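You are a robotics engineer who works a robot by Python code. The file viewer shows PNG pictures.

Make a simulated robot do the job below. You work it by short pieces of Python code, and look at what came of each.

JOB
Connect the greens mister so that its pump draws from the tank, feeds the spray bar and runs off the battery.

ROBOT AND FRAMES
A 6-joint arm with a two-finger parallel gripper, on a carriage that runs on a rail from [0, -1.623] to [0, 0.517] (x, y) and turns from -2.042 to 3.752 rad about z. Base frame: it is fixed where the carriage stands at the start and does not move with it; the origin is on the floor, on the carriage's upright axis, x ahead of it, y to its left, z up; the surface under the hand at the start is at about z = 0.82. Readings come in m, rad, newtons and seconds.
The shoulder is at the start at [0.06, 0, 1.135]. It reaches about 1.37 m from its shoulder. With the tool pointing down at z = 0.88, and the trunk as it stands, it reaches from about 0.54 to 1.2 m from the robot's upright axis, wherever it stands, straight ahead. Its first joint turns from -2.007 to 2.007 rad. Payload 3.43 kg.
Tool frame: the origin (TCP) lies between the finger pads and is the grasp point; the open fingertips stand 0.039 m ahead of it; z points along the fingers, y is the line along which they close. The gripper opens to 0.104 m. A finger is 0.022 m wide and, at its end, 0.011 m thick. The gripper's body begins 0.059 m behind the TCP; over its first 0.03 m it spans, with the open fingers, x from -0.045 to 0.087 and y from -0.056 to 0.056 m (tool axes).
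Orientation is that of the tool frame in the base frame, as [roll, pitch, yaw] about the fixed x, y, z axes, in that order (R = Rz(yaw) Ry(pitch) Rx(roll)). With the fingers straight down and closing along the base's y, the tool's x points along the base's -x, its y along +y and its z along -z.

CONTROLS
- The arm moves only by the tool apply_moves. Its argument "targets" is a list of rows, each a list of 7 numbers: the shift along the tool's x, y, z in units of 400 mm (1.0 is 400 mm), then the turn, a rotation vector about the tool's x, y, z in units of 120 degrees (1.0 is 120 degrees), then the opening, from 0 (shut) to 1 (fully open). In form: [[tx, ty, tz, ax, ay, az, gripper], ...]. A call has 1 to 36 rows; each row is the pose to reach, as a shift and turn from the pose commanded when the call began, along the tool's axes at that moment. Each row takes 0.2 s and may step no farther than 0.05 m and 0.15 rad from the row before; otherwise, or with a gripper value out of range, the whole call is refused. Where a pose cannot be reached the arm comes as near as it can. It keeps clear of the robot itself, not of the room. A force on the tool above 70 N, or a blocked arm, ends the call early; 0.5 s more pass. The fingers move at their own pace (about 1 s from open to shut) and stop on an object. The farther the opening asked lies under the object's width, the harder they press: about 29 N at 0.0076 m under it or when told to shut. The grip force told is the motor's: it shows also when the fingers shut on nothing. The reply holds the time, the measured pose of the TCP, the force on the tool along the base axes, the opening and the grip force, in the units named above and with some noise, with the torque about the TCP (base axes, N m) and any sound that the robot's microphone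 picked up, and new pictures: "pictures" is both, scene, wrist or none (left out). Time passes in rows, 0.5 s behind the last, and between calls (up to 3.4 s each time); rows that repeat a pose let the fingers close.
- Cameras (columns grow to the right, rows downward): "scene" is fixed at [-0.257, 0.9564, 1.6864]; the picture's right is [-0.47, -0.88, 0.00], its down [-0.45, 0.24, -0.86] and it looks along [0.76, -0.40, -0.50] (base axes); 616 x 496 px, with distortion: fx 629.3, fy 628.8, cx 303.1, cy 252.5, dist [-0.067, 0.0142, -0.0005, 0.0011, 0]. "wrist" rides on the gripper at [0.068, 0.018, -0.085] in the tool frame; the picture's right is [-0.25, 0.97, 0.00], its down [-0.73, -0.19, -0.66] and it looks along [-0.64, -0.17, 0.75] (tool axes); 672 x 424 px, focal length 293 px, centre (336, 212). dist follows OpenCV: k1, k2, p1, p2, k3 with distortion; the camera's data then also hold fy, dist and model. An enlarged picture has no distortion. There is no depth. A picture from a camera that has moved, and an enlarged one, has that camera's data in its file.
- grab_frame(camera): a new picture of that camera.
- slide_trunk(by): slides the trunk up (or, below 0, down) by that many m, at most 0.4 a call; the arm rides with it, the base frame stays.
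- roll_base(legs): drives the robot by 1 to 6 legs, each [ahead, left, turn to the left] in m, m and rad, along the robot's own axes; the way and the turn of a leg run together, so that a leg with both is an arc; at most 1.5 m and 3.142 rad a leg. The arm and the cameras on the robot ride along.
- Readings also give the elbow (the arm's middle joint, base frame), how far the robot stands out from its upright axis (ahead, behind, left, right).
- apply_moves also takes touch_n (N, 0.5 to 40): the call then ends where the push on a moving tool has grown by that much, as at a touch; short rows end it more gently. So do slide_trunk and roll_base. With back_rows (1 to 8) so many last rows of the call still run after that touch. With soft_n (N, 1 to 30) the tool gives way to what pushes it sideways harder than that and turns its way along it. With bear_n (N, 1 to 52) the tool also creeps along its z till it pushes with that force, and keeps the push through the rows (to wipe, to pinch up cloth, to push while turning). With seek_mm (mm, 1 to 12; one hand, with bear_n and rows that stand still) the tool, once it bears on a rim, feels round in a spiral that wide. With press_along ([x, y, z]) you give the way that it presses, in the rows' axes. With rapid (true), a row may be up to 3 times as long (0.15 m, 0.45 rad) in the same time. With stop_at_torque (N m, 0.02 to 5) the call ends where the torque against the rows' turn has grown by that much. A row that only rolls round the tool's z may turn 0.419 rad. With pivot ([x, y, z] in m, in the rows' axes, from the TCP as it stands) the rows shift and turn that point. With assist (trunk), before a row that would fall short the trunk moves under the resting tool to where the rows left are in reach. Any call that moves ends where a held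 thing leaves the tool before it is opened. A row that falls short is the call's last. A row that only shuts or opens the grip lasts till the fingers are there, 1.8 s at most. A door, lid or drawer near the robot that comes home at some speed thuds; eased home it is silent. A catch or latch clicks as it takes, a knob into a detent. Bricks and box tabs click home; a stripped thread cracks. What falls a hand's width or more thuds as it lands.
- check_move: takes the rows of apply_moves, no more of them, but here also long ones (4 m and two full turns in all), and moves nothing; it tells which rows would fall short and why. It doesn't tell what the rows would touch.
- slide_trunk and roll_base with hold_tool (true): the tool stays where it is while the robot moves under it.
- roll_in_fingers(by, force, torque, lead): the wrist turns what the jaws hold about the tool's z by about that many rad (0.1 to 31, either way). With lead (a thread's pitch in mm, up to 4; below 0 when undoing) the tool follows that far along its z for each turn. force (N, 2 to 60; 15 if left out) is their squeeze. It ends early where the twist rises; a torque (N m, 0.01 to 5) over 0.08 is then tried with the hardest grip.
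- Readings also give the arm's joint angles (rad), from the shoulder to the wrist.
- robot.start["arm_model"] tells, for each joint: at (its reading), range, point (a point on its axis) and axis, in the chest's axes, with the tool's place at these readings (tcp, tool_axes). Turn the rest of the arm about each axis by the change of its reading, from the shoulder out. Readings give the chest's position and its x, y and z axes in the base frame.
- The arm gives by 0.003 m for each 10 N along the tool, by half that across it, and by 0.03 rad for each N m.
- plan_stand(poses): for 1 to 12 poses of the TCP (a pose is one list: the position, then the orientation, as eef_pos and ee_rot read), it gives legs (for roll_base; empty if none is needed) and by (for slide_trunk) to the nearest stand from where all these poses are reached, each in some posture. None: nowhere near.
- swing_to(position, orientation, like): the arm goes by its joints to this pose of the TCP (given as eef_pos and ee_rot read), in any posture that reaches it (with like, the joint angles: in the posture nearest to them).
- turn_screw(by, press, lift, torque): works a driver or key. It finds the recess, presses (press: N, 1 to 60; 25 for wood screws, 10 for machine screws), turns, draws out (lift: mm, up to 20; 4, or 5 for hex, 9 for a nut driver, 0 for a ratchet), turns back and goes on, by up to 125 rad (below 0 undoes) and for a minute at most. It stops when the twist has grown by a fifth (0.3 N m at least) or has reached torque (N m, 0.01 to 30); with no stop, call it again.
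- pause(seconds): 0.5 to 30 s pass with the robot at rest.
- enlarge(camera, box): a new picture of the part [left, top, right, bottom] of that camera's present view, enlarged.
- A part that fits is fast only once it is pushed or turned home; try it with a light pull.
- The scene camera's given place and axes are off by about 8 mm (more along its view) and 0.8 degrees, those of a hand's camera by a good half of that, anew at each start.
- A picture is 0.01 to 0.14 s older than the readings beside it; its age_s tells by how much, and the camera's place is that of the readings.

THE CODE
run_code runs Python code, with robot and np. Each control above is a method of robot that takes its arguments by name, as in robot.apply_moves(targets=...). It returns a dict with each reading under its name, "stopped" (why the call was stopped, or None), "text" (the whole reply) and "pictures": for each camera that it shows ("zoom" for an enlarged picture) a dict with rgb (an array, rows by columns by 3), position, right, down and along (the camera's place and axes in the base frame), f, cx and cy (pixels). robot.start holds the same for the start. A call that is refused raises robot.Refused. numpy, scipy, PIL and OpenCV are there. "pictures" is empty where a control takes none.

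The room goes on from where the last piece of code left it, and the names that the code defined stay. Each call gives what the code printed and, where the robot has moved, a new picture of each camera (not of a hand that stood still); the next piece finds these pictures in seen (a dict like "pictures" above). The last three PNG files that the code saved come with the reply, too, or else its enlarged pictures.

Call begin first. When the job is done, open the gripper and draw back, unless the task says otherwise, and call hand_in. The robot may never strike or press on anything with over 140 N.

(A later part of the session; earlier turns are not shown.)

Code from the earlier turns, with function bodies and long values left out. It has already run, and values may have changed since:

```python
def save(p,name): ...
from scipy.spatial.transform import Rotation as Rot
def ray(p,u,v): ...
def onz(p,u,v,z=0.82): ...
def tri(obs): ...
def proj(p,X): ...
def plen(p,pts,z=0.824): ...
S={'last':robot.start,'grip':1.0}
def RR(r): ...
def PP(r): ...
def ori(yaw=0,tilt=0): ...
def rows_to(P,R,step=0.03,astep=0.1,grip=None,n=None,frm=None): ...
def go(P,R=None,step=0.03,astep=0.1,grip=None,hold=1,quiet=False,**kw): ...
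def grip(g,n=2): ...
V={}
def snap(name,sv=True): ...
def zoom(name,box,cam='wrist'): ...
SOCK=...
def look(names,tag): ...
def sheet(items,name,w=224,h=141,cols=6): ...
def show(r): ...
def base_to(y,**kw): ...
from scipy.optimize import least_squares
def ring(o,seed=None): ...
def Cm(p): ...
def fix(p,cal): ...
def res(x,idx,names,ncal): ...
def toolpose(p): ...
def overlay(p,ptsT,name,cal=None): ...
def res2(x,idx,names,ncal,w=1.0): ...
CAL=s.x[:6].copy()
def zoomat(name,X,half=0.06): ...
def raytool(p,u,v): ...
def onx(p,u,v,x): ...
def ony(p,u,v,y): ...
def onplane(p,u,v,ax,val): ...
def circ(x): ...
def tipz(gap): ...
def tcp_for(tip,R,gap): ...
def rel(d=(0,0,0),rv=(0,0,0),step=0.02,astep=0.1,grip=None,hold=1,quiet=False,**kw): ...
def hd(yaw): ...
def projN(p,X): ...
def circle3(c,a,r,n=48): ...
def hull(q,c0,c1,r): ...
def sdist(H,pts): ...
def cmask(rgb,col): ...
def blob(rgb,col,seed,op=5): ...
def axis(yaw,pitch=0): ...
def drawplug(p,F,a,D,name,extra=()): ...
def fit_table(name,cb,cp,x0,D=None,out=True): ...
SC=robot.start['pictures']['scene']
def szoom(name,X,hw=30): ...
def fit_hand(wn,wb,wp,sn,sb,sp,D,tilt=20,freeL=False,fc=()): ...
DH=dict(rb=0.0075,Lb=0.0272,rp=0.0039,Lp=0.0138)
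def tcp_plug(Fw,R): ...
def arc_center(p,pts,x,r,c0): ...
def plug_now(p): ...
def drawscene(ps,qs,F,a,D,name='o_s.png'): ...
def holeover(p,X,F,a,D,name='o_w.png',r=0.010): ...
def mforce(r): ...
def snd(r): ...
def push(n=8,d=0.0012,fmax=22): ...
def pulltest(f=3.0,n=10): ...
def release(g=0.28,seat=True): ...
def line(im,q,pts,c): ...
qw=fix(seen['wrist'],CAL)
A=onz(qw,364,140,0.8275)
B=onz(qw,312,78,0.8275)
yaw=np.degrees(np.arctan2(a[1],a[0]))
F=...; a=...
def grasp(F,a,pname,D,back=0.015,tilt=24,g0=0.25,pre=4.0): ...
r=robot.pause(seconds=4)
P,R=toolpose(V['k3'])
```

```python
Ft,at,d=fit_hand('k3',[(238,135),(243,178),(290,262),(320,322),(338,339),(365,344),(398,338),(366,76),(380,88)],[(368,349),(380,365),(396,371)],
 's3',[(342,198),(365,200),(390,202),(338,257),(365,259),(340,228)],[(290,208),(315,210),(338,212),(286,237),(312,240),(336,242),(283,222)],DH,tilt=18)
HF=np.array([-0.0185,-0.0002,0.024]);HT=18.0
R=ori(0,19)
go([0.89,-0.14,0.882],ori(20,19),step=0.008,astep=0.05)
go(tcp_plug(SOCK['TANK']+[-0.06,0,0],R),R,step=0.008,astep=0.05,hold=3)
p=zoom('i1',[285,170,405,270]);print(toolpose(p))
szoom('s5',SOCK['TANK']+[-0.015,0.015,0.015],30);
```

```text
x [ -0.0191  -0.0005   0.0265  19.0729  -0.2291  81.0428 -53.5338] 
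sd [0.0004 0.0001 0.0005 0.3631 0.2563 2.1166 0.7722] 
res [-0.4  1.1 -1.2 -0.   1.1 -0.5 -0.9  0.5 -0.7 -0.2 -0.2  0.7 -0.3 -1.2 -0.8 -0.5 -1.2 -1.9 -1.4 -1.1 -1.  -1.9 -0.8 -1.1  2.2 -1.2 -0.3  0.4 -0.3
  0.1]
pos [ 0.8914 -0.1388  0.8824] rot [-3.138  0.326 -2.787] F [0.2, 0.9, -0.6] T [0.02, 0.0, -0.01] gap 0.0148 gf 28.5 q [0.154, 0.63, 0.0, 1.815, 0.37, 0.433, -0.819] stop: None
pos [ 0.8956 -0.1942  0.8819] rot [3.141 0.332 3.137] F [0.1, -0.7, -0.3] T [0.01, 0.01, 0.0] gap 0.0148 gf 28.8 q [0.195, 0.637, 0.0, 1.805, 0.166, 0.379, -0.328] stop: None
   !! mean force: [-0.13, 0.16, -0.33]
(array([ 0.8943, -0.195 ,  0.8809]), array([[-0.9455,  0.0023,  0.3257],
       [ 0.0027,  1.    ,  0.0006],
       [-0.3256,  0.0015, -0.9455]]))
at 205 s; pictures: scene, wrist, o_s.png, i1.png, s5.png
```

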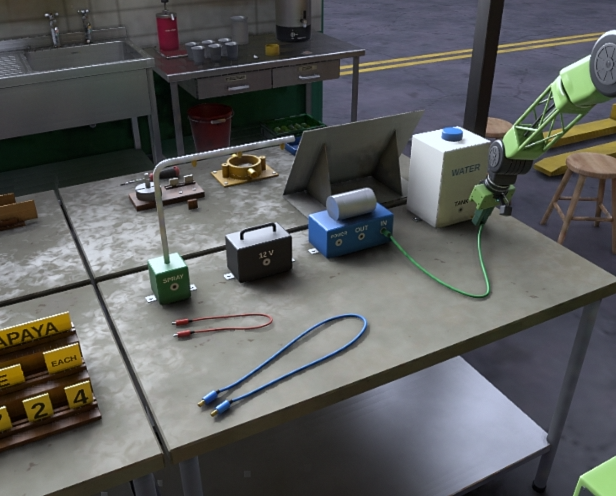

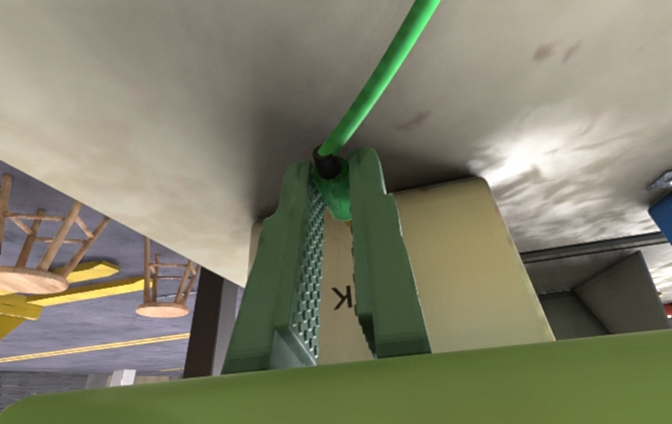

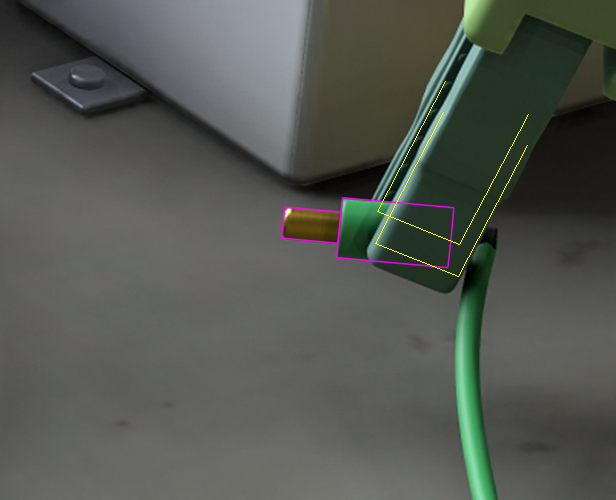

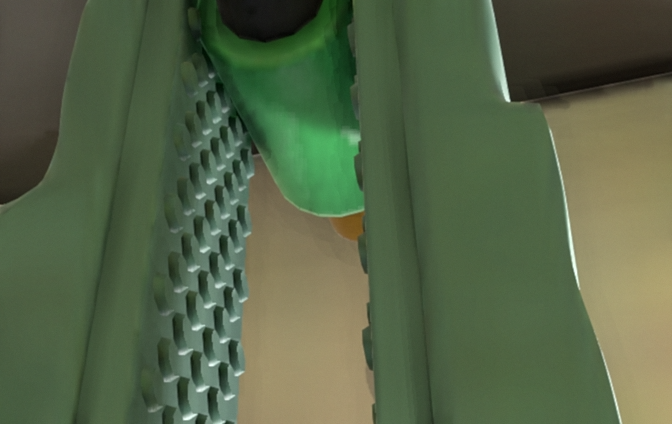

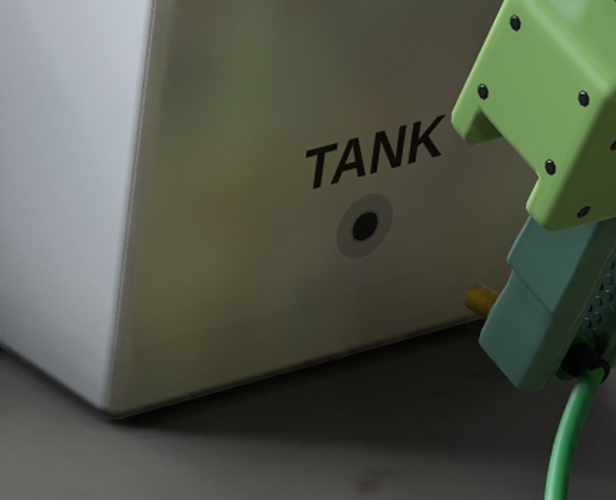

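```python
HF=np.array([-0.0188,-0.0003,0.025]);HT=18.7
F,a=plug_now(p);print(F,a)
rel(SOCK['TANK']+[-0.024,0,0.0005]-F,step=0.005,hold=3)
p=zoom('i2',[285,170,405,260]);F,a=plug_now(p);print(F,a)
holeover(p,F+a*(0.9795-F[0]),F,a,DH)
ps=szoom('s6',SOCK['TANK']+[-0.015,0.015,0.015],30)
off2=np.array([365,226])-proj(ps,SOCK['TANK']);print(off2)
qs=dict(ps);qs['cx']+=off2[0];qs['cy']+=off2[1];drawscene(ps,qs,F,a,DH)
```

```text
[ 0.9202 -0.1953  0.8634] [ 1.     -0.0023  0.0053]
pos [ 0.9282 -0.1961  0.8789] rot [3.141 0.332 3.137] F [-0.6, -0.1, -0.8] T [0.02, 0.01, -0.03] gap 0.0148 gf 29.0 q [0.19, 0.672, 0.0, 1.723, 0.143, 0.424, -0.298] stop: None
   !! mean force: [-0.47, 0.09, -0.17]
[ 0.9541 -0.1962  0.864 ] [ 1.     -0.0036  0.004 ]
[ 62.1266 -47.4343]
at 207 s; pictures: scene, wrist, o_w.png, s6.png, o_s.png
```

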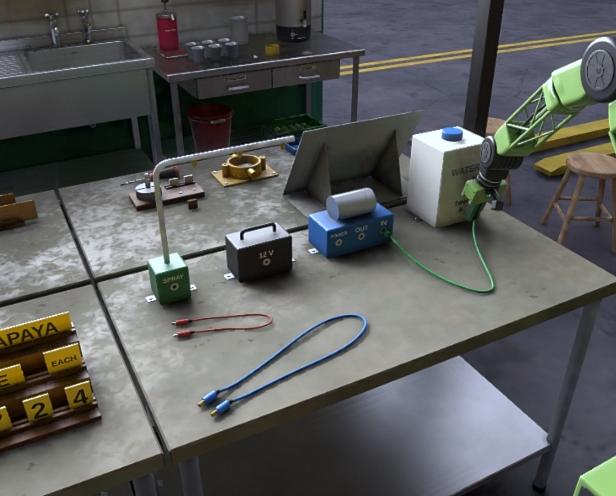

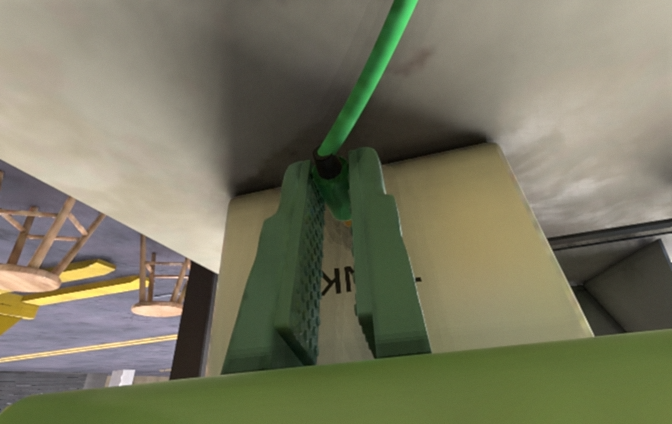

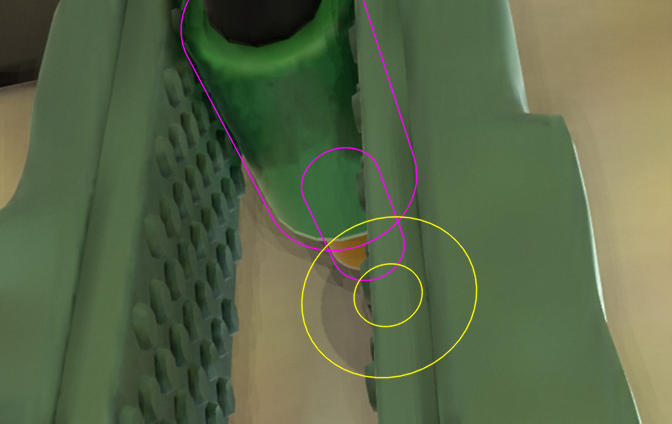

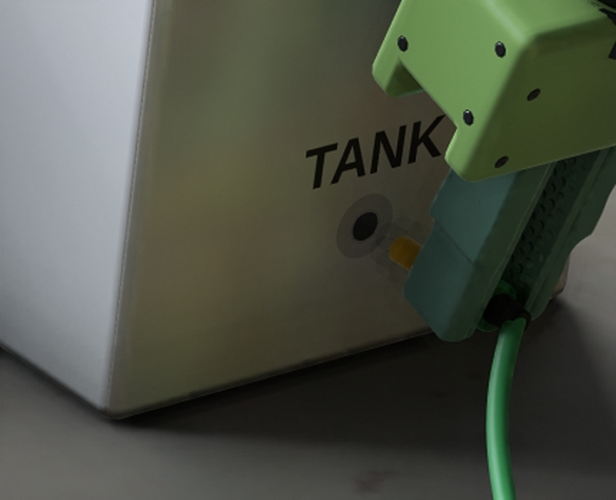

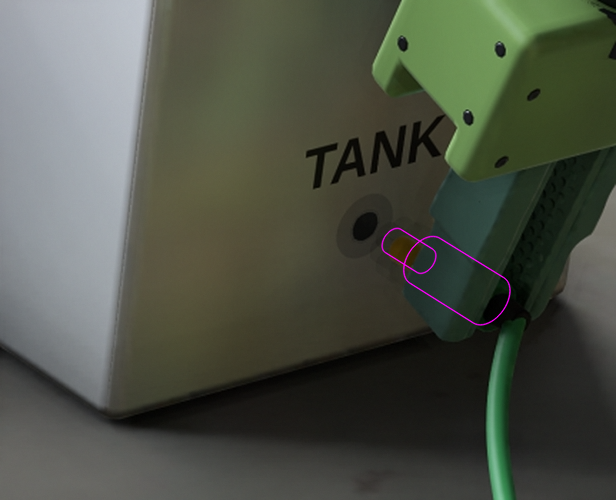

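```python
HF=np.array([-0.0188,-0.0005,0.0263]);HT=19.0
def joint(p,arc,ps,pin,hole,X0,D,xs=0.003):
    F,a=plug_now(p);q=fix(p,CAL)
    def mk(X):
        o=np.array(hole)-proj(ps,X);qs=dict(ps);qs['cx']+=o[0];qs['cy']+=o[1];return qs
    def f(d):
        X=X0+d/1000;Q=np.array([onplane(q,u,v,0,X[0]) for u,v in arc])
        out=list((np.linalg.norm(Q-X,axis=1)-0.010)*1000/0.25)
        if len(pin): out+=list(sdist(hull(mk(X),F-a*0.01,F+a*(D['Lp']-0.0007),D['rp']),np.array(pin,float))/1.3)
        return np.array(out+[d[0]/1000/xs])
    s=least_squares(f,[0,0,0.]);X=X0+s.x/1000;dd=X-(F+a*(X[0]-F[0]))
    print('hole',X,'res',np.round(s.fun,1),'\noffset',dd,'tip gap',X[0]-F[0]-D['Lp'])
    holeover(p,X,F,a,D)
    if len(pin): drawscene(ps,mk(X),F,a,D)
    return dd,X[0]-F[0]-D['Lp']
dd,gapx=joint(p,[(321,303),(325,277),(328,335),(345,357),(368,370)],ps,[(388,252),(392,242),(402,236),(420,245),(394,263),(409,271)],(365,226),SOCK['TANK'],DH)
```

```text
hole [ 0.9796 -0.194   0.8648] res [ 0.1  0.8 -0.1 -0.5 -1.3 -0.5 -0.6 -0.8 -0.4  1.2  0.4  0. ] 
offset [0.     0.0025 0.0021] tip gap 0.011299334893076475
at 207 s; pictures: o_w.png, o_s.png
```

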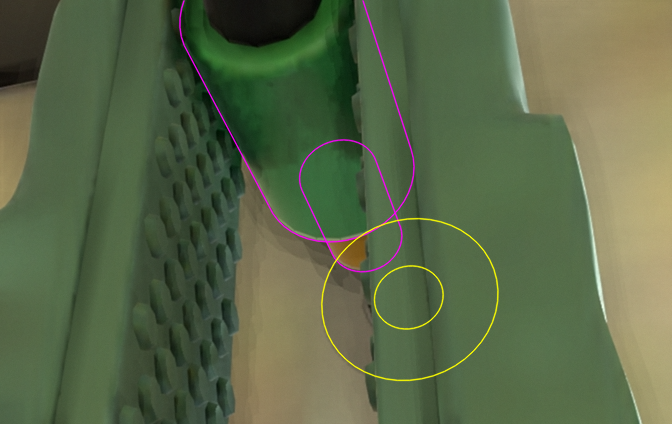

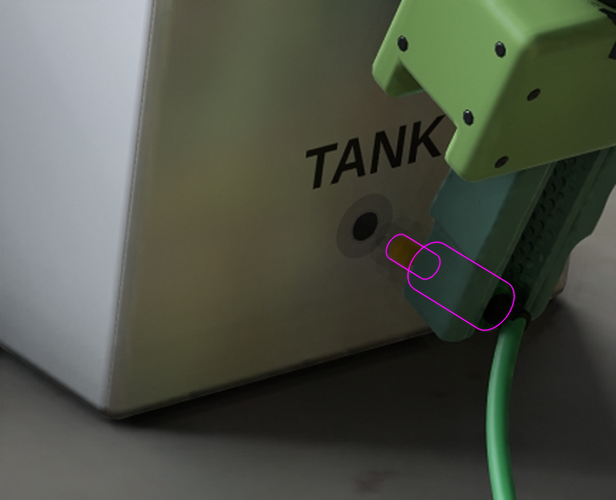

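```python
rel([0.008,dd[1],dd[2]],step=0.004,hold=3)
p=zoom('i2',[285,170,405,260]);F,a=plug_now(p);print(F,a)
holeover(p,F+a*(0.9795-F[0]),F,a,DH)
ps=szoom('s6',SOCK['TANK']+[-0.015,0.015,0.015],30)
```

```text
pos [ 0.9368 -0.1943  0.8837] rot [3.141 0.332 3.137] F [0.3, 0.2, -0.9] T [0.01, 0.02, 0.02] gap 0.0148 gf 29.1 q [0.185, 0.677, 0.0, 1.698, 0.134, 0.442, -0.286] stop: None
   !! mean force: [-0.15, 0.18, -0.18]
[ 0.9642 -0.1949  0.8659] [ 1.     -0.0056 -0.0012]
at 208 s; pictures: scene, wrist, i2.png, o_w.png, s6.png
```

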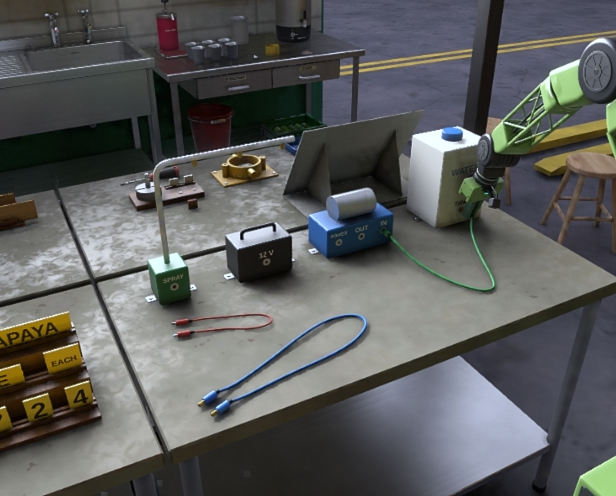

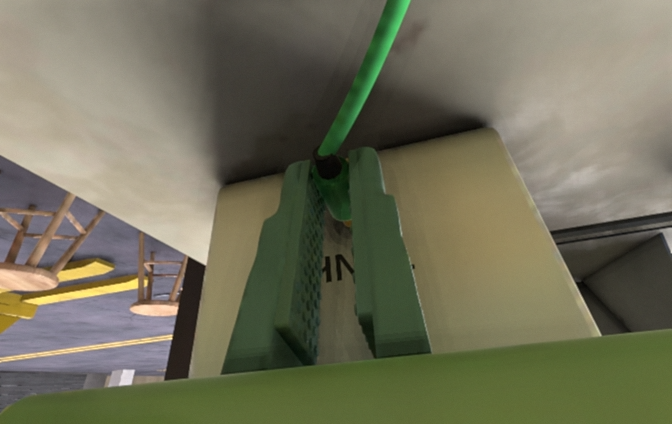

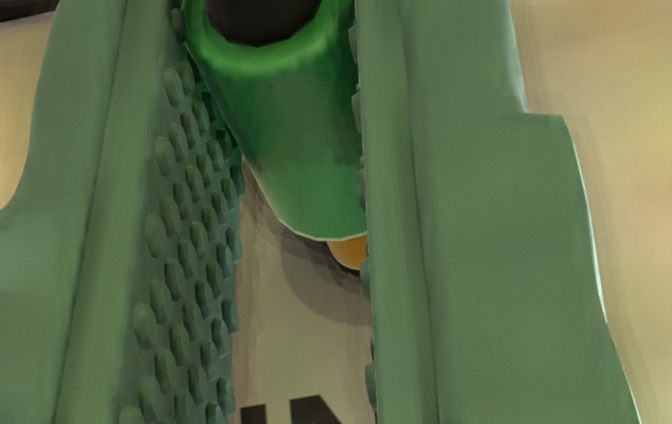

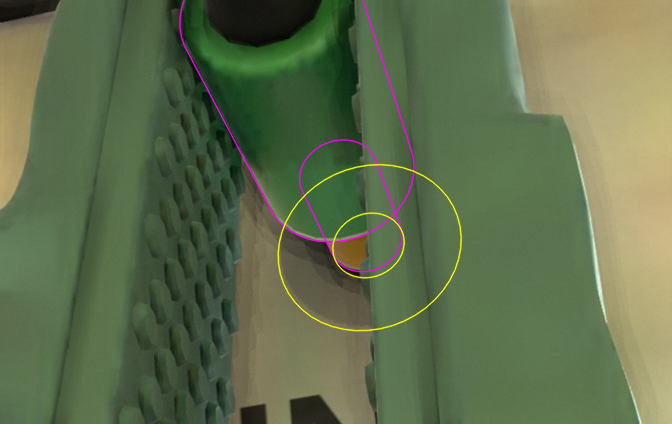

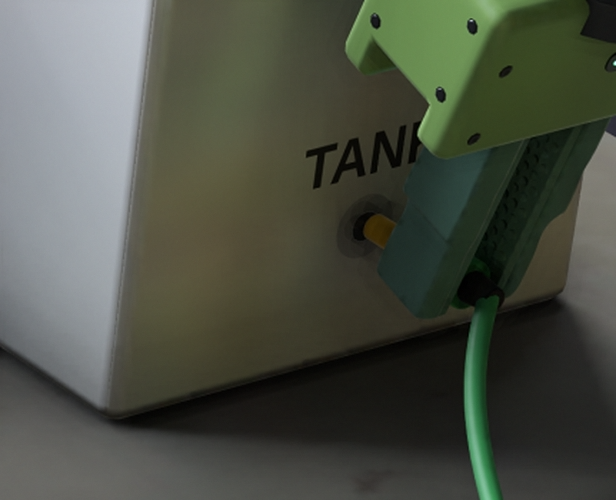

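```python
dd,gapx=joint(p,[(280,250),(287,282),(308,309),(335,322),(362,325)],ps,[(363,229),(367,219),(377,213),(395,222),(368,238),(383,248)],(365,226),SOCK['TANK'],DH)
rel([0.0,dd[1],dd[2]],step=0.004,hold=2)
r=rel([0.014,0,0],step=0.001,touch_n=6)
p=zoom('i3',[285,170,405,260]);F,a=plug_now(p);print(F,a)
holeover(p,F+a*(0.9795-F[0]),F,a,DH)
ps=szoom('s6',SOCK['TANK']+[-0.015,0.015,0.015],30)
```

```text
hole [ 0.9812 -0.1951  0.8644] res [-0.4 -0.1  0.7  0.8  0.7  0.2  0.8  0.8  0.7 -0.8 -0.3  0.6] 
offset [ 0.     -0.0001 -0.0016] tip gap 0.0031578959555609645
pos [ 0.9377 -0.1942  0.8823] rot [3.141 0.332 3.137] F [0.4, -0.1, 0.5] T [0.02, -0.03, -0.01] gap 0.0148 gf 29.2 q [0.185, 0.679, 0.0, 1.7, 0.136, 0.438, -0.286] stop: None
   !! mean force: [-0.29, 0.2, -0.29]
pos [ 0.9503 -0.1933  0.8825] rot [3.139 0.328 3.138] F [0.9, 0.2, -0.6] T [0.01, 0.0, -0.02] gap 0.0148 gf 28.9 q [0.183, 0.693, 0.0, 1.669, 0.131, 0.461, -0.281] stop: stopped in row 16: the force on the tool changed by as much as was asked; the commanded pose now lies on the row's line, as far along as the tool got
   !! stopped in row 16: the force on the tool changed by as much as was asked; the commanded pose now lies on the row's line, as far along as the tool got
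[ 0.9741 -0.1935  0.864 ] [ 1.     -0.0033 -0.0052]
at 213 s; pictures: scene, wrist, i3.png, o_w.png, s6.png
```

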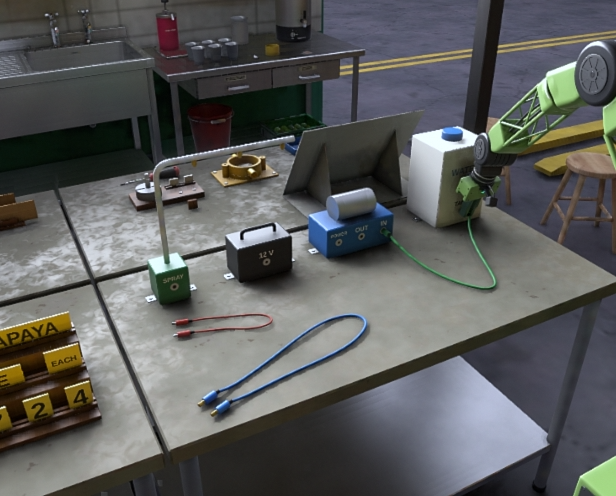

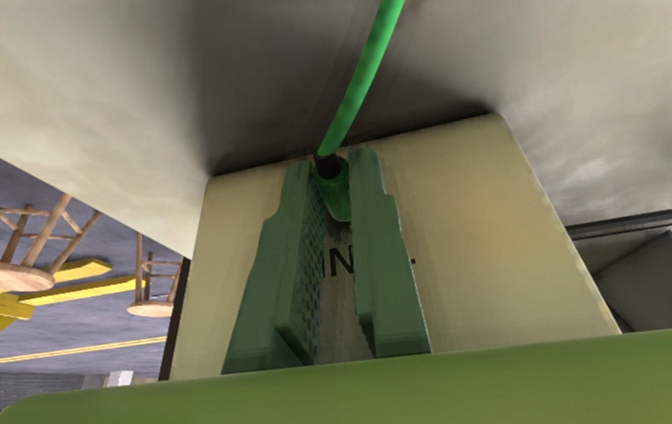

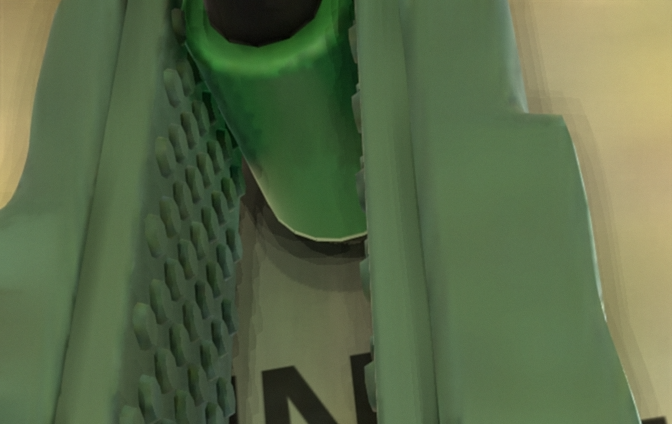

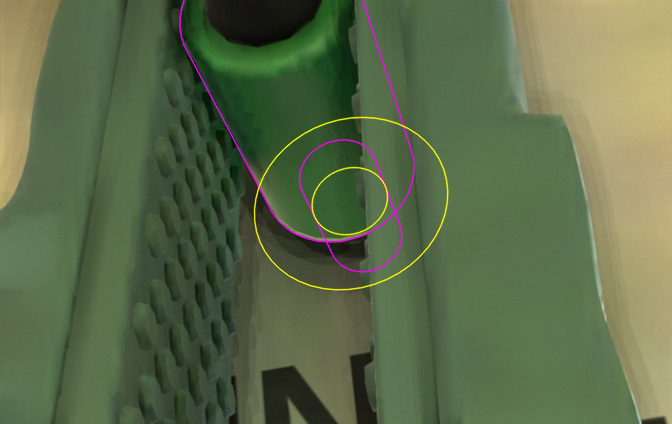

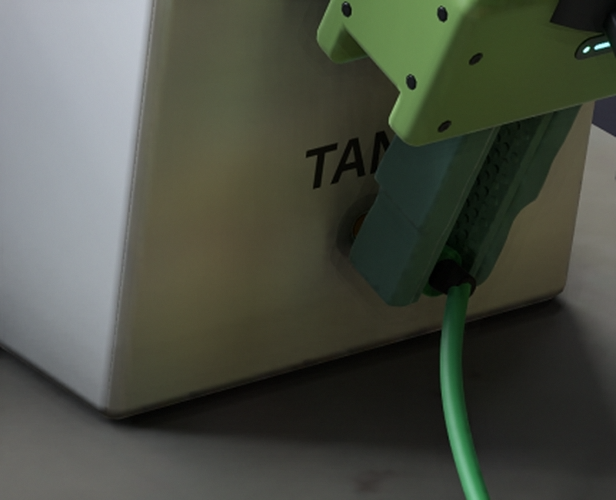

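```python
push(11,fmax=14)
p=zoom('i3',[285,150,405,240]);F,a=plug_now(p);print(F,a)
holeover(p,F+a*0.0,F,a,DH)
```

```text
[ 0.9503 -0.1931  0.8825] F [-1.82 -1.89 -0.16] T [-0.04, 0.03, -0.09] None []
[ 0.9503 -0.1932  0.8825] F [-5.54 -2.01  1.73] T [-0.02, 0.05, -0.04] None []
[ 0.9499 -0.1939  0.8817] F [-9.54  0.92  2.24] T [0.03, 0.09, 0.03] None []
[ 0.9501 -0.1939  0.8818] F [-9.64  1.5   0.15] T [0.03, 0.15, 0.02] None []
[ 0.9526 -0.1937  0.8835] F [-11.6    0.27  -0.26] T [-0.02, 0.19, -0.01] None []
[ 0.9529 -0.1938  0.8826] F [-8.97  0.15 -0.31] T [0.0, 0.16, -0.04] None []
[ 0.9532 -0.1942  0.8826] F [-9.05 -1.17 -0.67] T [-0.04, 0.16, -0.05] None ['heard: snap']
[ 0.9554 -0.1945  0.8829] F [-9.1  -3.94 -0.95] T [-0.08, 0.13, -0.12] None []
[ 0.9555 -0.1947  0.883 ] F [-14.7   -1.05   1.12] T [-0.04, 0.21, -0.04] None []
[ 0.9818 -0.1938  0.8625] [ 0.9999 -0.0032 -0.0133]
at 221 s; pictures: scene, wrist, i3.png, o_w.png
```

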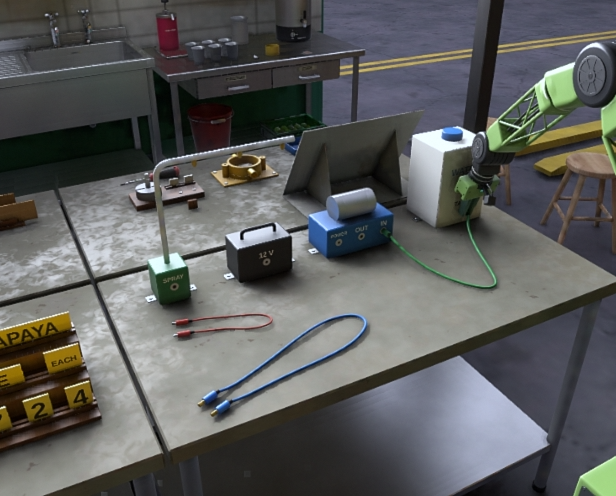

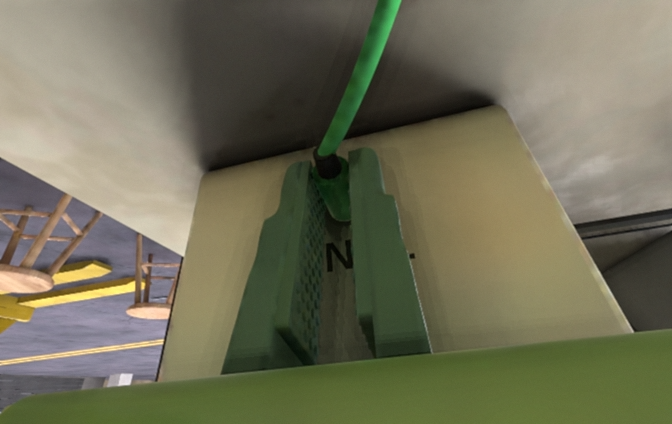

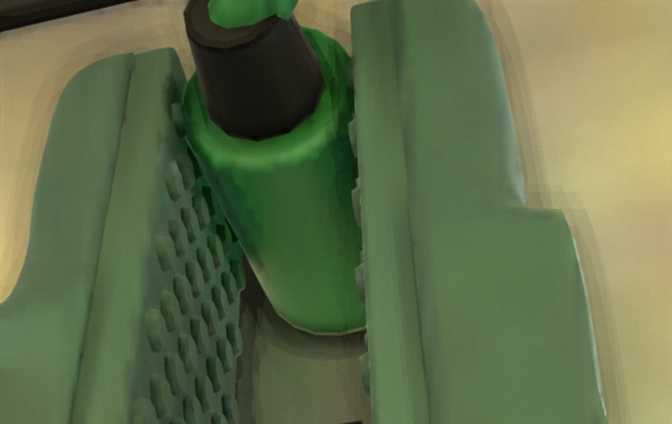

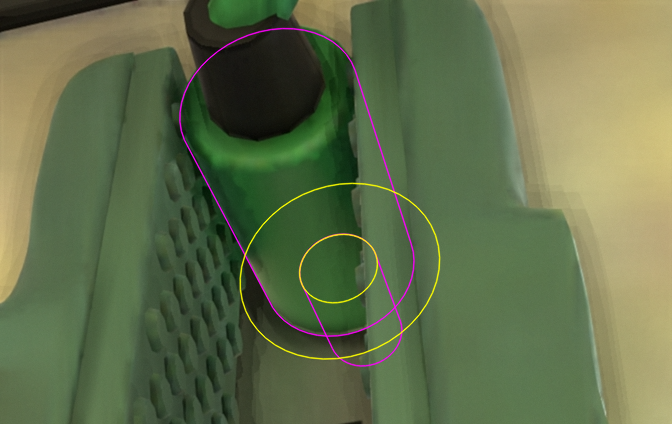

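```python
pulltest()
release()
zoomat('i4',SOCK['TANK']+[-0.012,0,0],0.04)
rel([-0.05,0,0.06],hold=2)
szoom('s6',SOCK['TANK']+[-0.015,0.015,0.015],30);
```

```text
[ 0.9555 -0.1947  0.8829] F [-9.6   0.98  1.43] []
[ 0.9554 -0.1947  0.8828] F [-2.59  1.   -0.07] []
[ 0.9554 -0.1947  0.8828] F [ 0.28  0.3  -0.12] []
[ 0.9554 -0.1947  0.8828] F [0.23 0.39 0.21] []
[ 0.9553 -0.1948  0.8827] F [1.88 2.06 0.3 ] []
[ 0.9553 -0.1948  0.8826] F [1.43 3.17 1.61] []
[ 0.9553 -0.1948  0.8826] F [1.28 3.23 1.94] []
[ 0.9552 -0.1948  0.8825] F [4.7  1.8  2.16] []
[ 0.9553 -0.1948  0.8827] F [1.45 2.5  0.28] []
[ 0.9553 -0.1948  0.8827] F [1.02 2.53 0.31] []
[ 0.9553 -0.1948  0.8828] F [-2.89  2.05  0.02] []
[ 0.9555 -0.1948  0.883 ] F [-10.72   2.17   0.11] []
pos [ 0.9555 -0.1948  0.883 ] rot [3.138 0.319 3.138] F [-0.4, 0.0, -0.2] T [-0.04, -0.04, 0.02] gap 0.0282 gf 0.1 q [0.182, 0.7, 0.0, 1.648, 0.126, 0.482, -0.276] stop: None
   !! mean force: [-0.01, 0.18, 0.36]
pos [ 0.9392 -0.1948  0.9315] rot [-3.141  0.329  3.139] F [-0.3, 0.1, 0.1] T [0.04, -0.04, 0.0] gap 0.0282 gf 0.0 q [0.185, 0.639, 0.0, 1.656, 0.113, 0.525, -0.265] stop: None
   !! mean force: [-0.5, 0.07, 0.04]
pos [ 0.8906 -0.1937  0.989 ] rot [-3.141  0.329  3.139] F [0.3, -0.2, 1.1] T [-0.02, -0.02, -0.01] gap 0.0282 gf 0.1 q [0.195, 0.532, 0.0, 1.728, 0.113, 0.56, -0.274] stop: None
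   !! mean force: [-0.38, 0.2, 0.28]
at 236 s; pictures: scene, wrist, i4.png, s6.png
```

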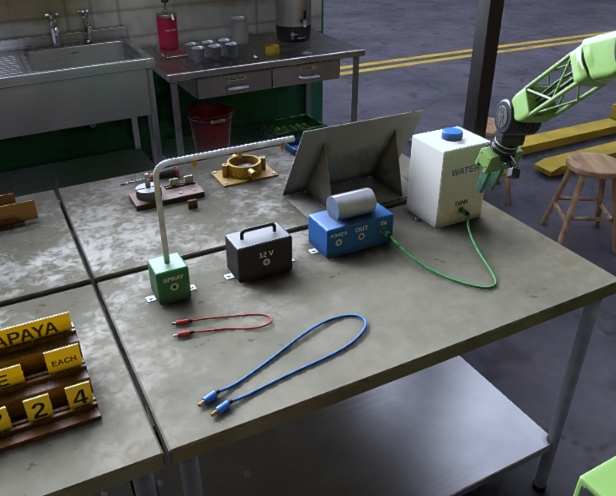

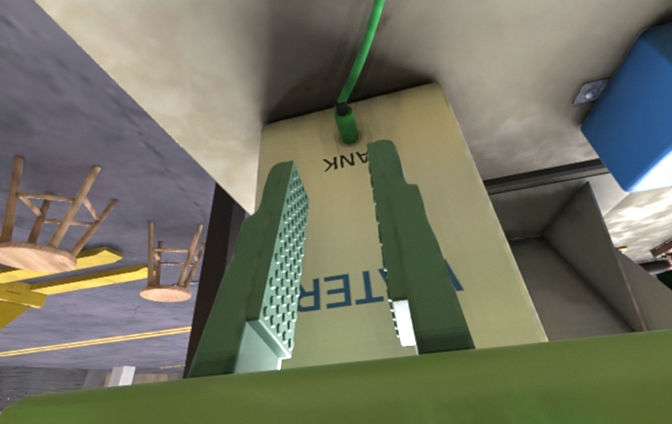

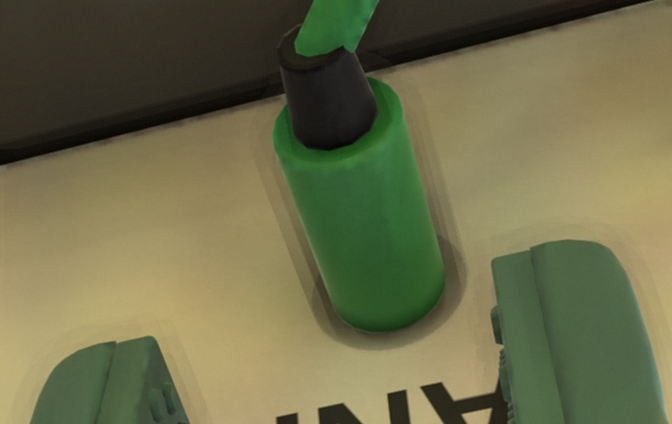

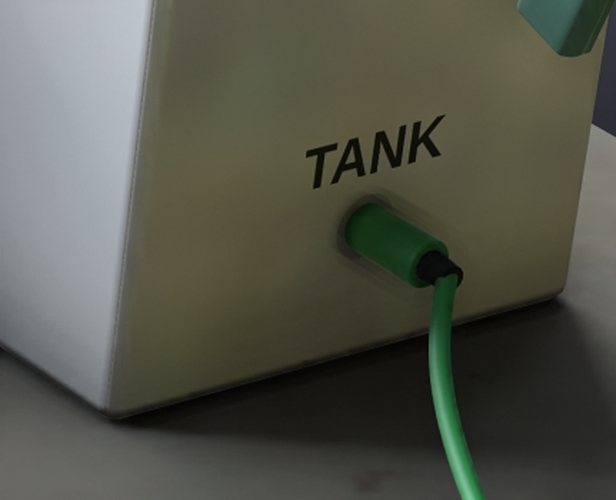

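```python
go([0.82,-0.10,1.0],ori(0,5))
base_to(0.49)
print(onz(SC,174,323,0.826),onz(SC,193,322,0.826),onz(SC,174,335,0.826),onz(SC,194,333,0.826))
go([0.84,0.66,0.93],ori(70,-5),hold=3)
zoomat('h2',[0.87,0.69,0.826],0.07);
```

```text
pos [ 0.8217 -0.0996  0.9991] rot [3.141 0.084 3.14 ] F [-0.1, -0.1, -0.5] T [-0.02, 0.01, 0.0] gap 0.0282 gf 0.0 q [0.077, 0.482, 0.0, 1.777, 0.01, 0.799, -0.075] stop: None
pos [0.8214 0.4419 0.9986] rot [3.137 0.084 3.134] F [0.5, 0.4, 0.7] T [0.01, 0.03, -0.04] gap 0.0282 gf 0.1 q [0.077, 0.482, 0.0, 1.777, 0.012, 0.799, -0.077] stop: None
base [0.0002, 0.4957, 0.001]
[0.9019 0.6772 0.826 ] [0.8854 0.6373 0.826 ] [0.8589 0.6911 0.826 ] [0.8452 0.649  0.826 ]
pos [0.8391 0.6463 0.9351] rot [-3.133 -0.077 -2.005] F [-1.0, 0.2, -0.7] T [-0.04, 0.01, 0.01] gap 0.0282 gf 0.2 q [-0.204, 0.599, 0.0, 1.703, -0.087, 0.878, -0.874] stop: None
   !! out of reach, approached as far as the arm can: row 13 (row 13: the arm would meet the robot's body; short by 0.015 m and 0.087 rad)
at 244 s; pictures: scene, wrist, h2.png
```

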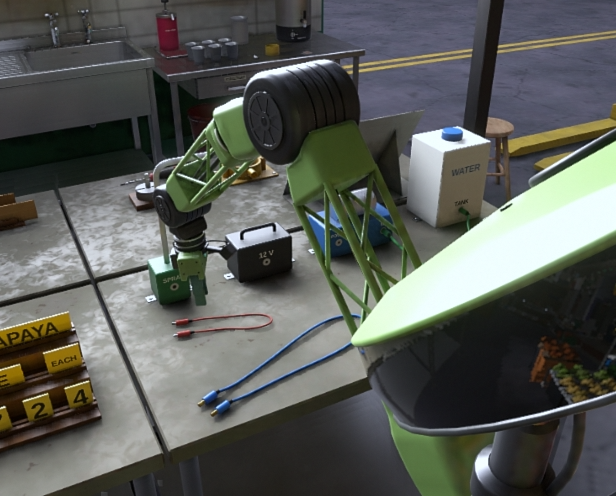

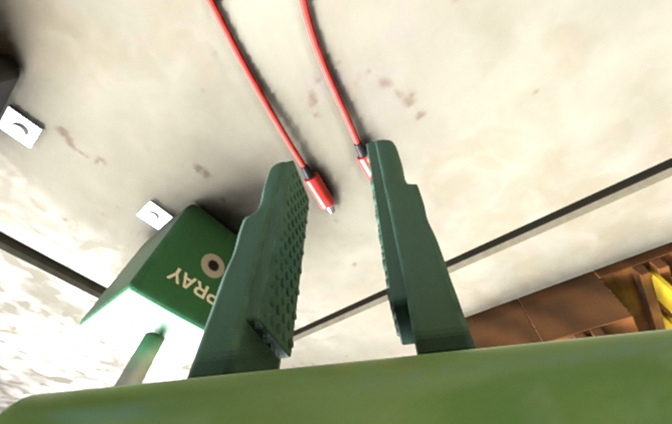

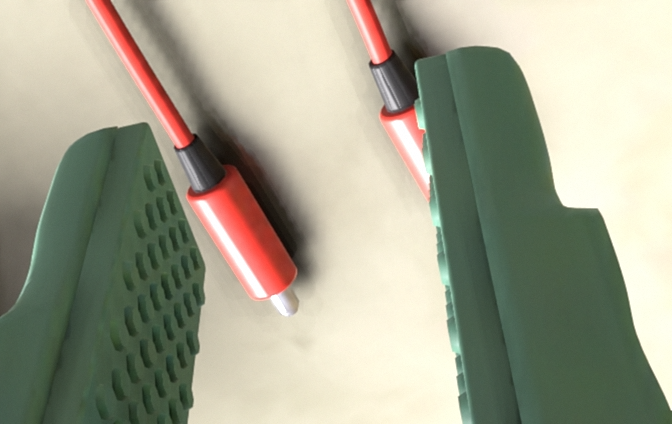

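```python
F,a,DR=fit_table('h2',[(187,194),(215,242),(250,296),(266,299),(288,288),(297,272),(265,215),(233,166),(222,164)],[(272,299),(281,313),(290,316),(298,309),(292,289)],[0.89,0.69,70,0.006,0.027,0.0025,0.008])
r=robot.slide_trunk(by=0.13);S['last']=r;show(r)
yaw=np.degrees(np.arctan2(a[1],a[0]));R=ori(yaw,12)
go(tcp_for(F-a*0.015+[0,0,0.05],R,0.028),R,hold=1,step=0.02)
go(tcp_for(F-a*0.015+[0,0,0.022],R,0.028),R,hold=3,step=0.01)
zoomat('h3',F-a*0.01,0.04);
```

```text
h2 [     0.8919      0.6951     77.6827      0.0059      0.0275     -0.0019 -53895.9399] res 4.1 tool F [-0.0748 -0.0265  0.1035] a [-0.9735  0.2162 -0.075 ]
pos [0.838  0.6452 1.0649] rot [-3.133 -0.077 -2.005] F [0.0, 0.4, -0.4] T [0.05, -0.03, 0.02] gap 0.0282 gf 0.1 q [-0.204, 0.599, 0.0, 1.703, -0.087, 0.878, -0.874] stop: None
pos [0.8868 0.6758 0.899 ] rot [ 3.138  0.205 -1.781] F [0.1, 0.2, 0.1] T [0.02, 0.03, 0.01] gap 0.0282 gf 0.1 q [-0.162, 0.794, 0.0, 1.731, 0.358, 0.571, -1.492] stop: None
pos [0.8893 0.6751 0.8724] rot [-3.14   0.211 -1.792] F [-0.6, 0.3, -0.2] T [0.02, 0.01, 0.0] gap 0.0282 gf 0.0 q [-0.161, 0.826, 0.0, 1.737, 0.393, 0.534, -1.524] stop: None
   !! mean force: [0.06, -0.12, -0.11]
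at 250 s; pictures: scene, wrist, o_h2.png, h3.png
```

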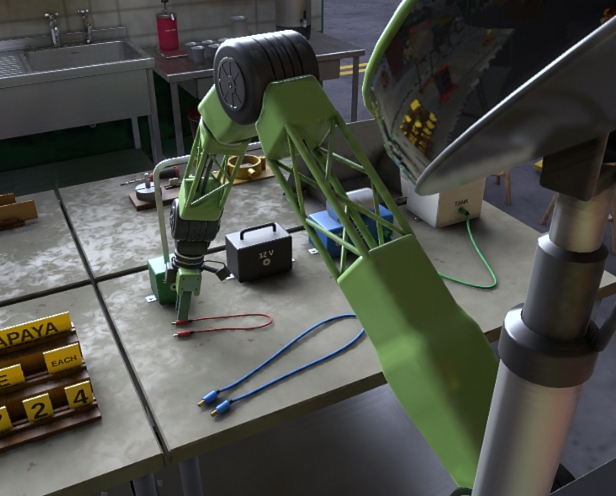

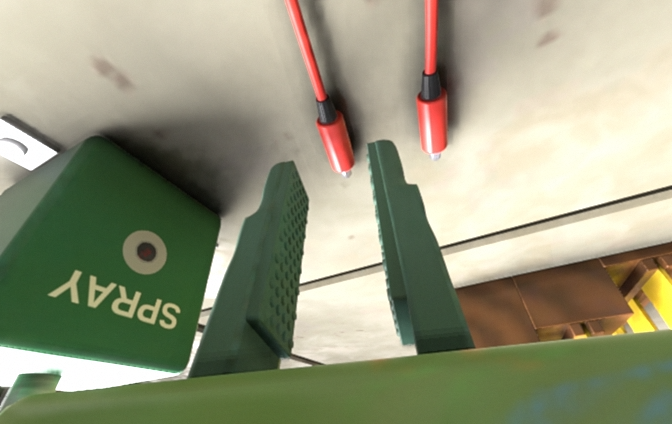

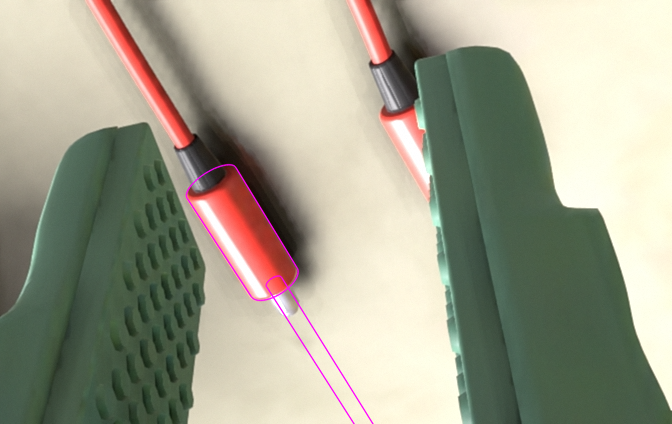

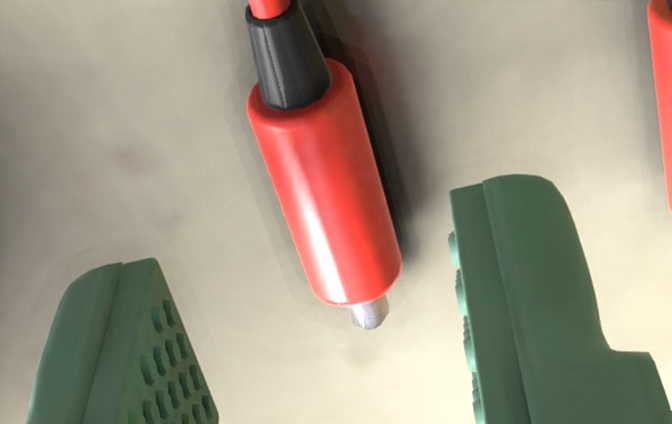

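```python
fit_table('p3z',[(452,244),(490,254),(536,267),(534,282),(528,298),(485,289),(443,277),(446,260)],[(537,279),(547,281),(553,288),(545,295),(534,293)],[0.859,0.742,73,0.006,0.028,0.0027,0.007],out=False)
F,a,d=fit_table('h3',[(247,108),(275,190),(311,288),(325,302),(350,306),(385,294),(402,268),(380,180),(350,72),(330,57),(256,86)],[(351,311),(357,324),(369,329),(383,323),(389,308)],[0.892,0.695,77.7,0.006,0.028,0.0027,0.006])
DR=dict(rb=0.006,Lb=0.0275,rp=0.0026,Lp=0.0072)
F[2]=0.826
grasp(F,a,'h3',DR,back=0.0155,tilt=12,g0=0.22)
rel([0,0,0.007],step=0.002,hold=3)
r=robot.pause(seconds=2);S['last']=r;show(r)
zoom('k4',[280,130,392,230]);
```

```text
p3z [ 0.8601  0.7409 69.3804  0.0057  0.0265  0.0023  0.0082] res 1.6 tool F [-0.084   0.068   0.1078] a [-0.513   0.8575 -0.04  ]
h3 [ 0.8917  0.6947 77.6908  0.006   0.0271  0.0024  0.0081] res 1.7 tool F [-0.0101  0.0012  0.0496] a [-0.978   0.0056  0.2087]
pos [0.8876 0.6758 0.849 ] rot [-3.139  0.211 -1.781] F [0.4, 1.0, -0.2] T [0.01, 0.02, 0.0] gap 0.0222 gf 0.1 q [-0.161, 0.85, 0.0, 1.742, 0.414, 0.508, -1.557] stop: None
   !! mean force: [0.27, 0.09, -0.23]
pos [0.8875 0.6758 0.8491] rot [-3.139  0.211 -1.781] F [0.0, 0.1, 0.3] T [0.03, 0.04, 0.0] gap 0.0147 gf 0.1 q [-0.161, 0.85, 0.0, 1.742, 0.414, 0.508, -1.557] stop: None
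   !! mean force: [-0.33, 0.03, 0.44]
pos [0.8893 0.6752 0.8447] rot [-3.139  0.211 -1.781] F [0.4, 0.2, -0.6] T [-0.01, 0.03, -0.01] gap 0.0147 gf 0.1 q [-0.161, 0.857, 0.0, 1.74, 0.417, 0.504, -1.56] stop: stopped in row 11: the force on the tool changed by as much as was asked; the commanded pose now lies on the row's line, as far along as the tool got
   !! stopped in row 11: the force on the tool changed by as much as was asked; the commanded pose now lies on the row's line, as far along as the tool got
[0.8893 0.6752 0.8447] [ 0.11 -0.12  0.31]
[0.8894 0.6752 0.8446] [0.13 0.05 4.2 ]
pos [0.8894 0.6751 0.8442] rot [-3.139  0.211 -1.781] F [-0.7, 0.3, 3.2] T [-0.03, -0.01, 0.01] gap 0.0119 gf 25.9 q [-0.161, 0.857, 0.0, 1.742, 0.417, 0.501, -1.562] stop: None
   !! mean force: [-0.12, 0.51, 3.43]
expected F in tool [-0.0156  0.0015  0.0222] [-0.978  -0.0024  0.2088]
pos [0.8874 0.6742 0.849 ] rot [-3.139  0.211 -1.781] F [-0.7, 0.5, 0.2] T [0.0, 0.03, -0.01] gap 0.0119 gf 26.0 q [-0.161, 0.852, 0.0, 1.74, 0.414, 0.508, -1.557] stop: None
   !! mean force: [0.32, 0.13, -0.1]
pos [0.8874 0.6742 0.8489] rot [-3.139  0.211 -1.781] F [0.8, -0.1, 0.2] T [-0.04, -0.01, -0.02] gap 0.0119 gf 26.4 q [-0.161, 0.852, 0.0, 1.74, 0.414, 0.508, -1.557] stop: None
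   !! mean force: [-0.18, 0.19, 0.03]
at 262 s; pictures: scene, wrist, o_h3.png, k2.png, k4.png
```

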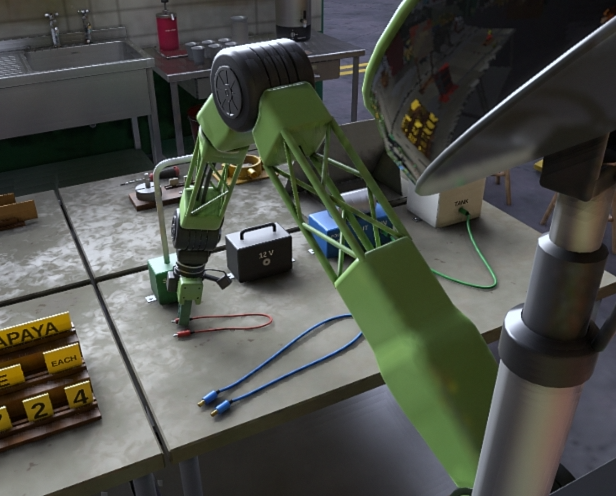

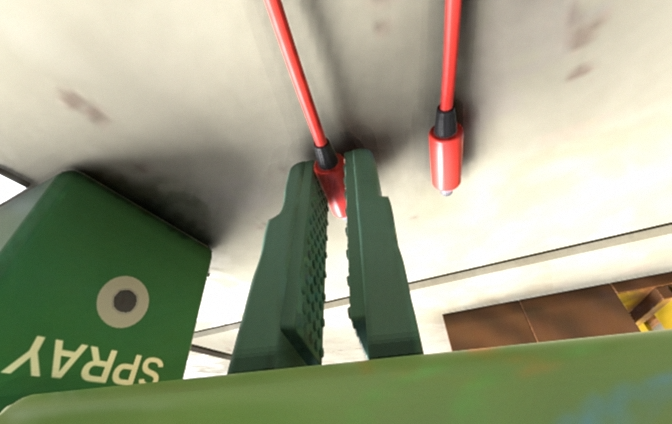

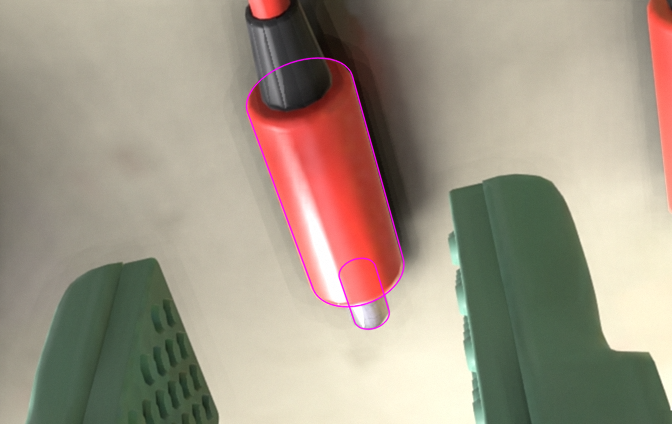

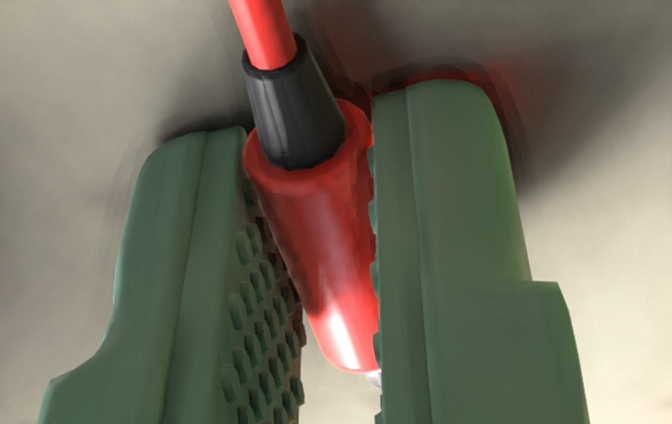

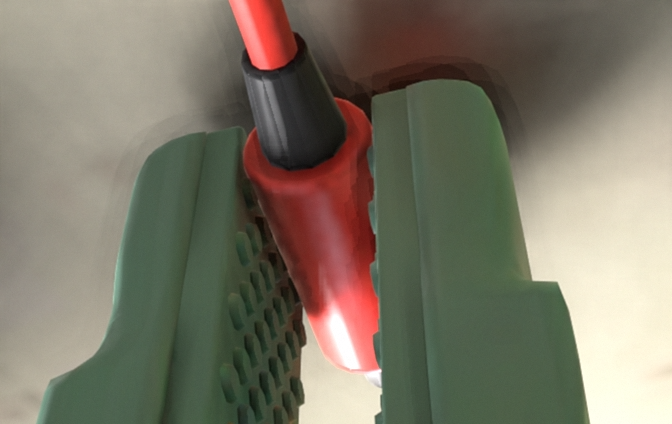

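```python
DR=dict(rb=0.006,Lb=0.0272,rp=0.0024,Lp=0.008)
rel([0,0,0.045],step=0.006,hold=3)
zoom('k3',[280,130,392,230]);P,R=toolpose(V['k3'])
p=szoom('s3',P+R[:,2]*0.02+[0,-0.005,0.012],28)
```

```text
pos [0.8886 0.6748 0.894 ] rot [-3.139  0.211 -1.781] F [-1.3, 0.9, -0.1] T [0.04, 0.04, 0.02] gap 0.0119 gf 26.4 q [-0.161, 0.801, 0.0, 1.733, 0.375, 0.562, -1.511] stop: None
   !! mean force: [0.0, 0.11, 0.03]
at 264 s; pictures: scene, wrist, k3.png, s3.png
```

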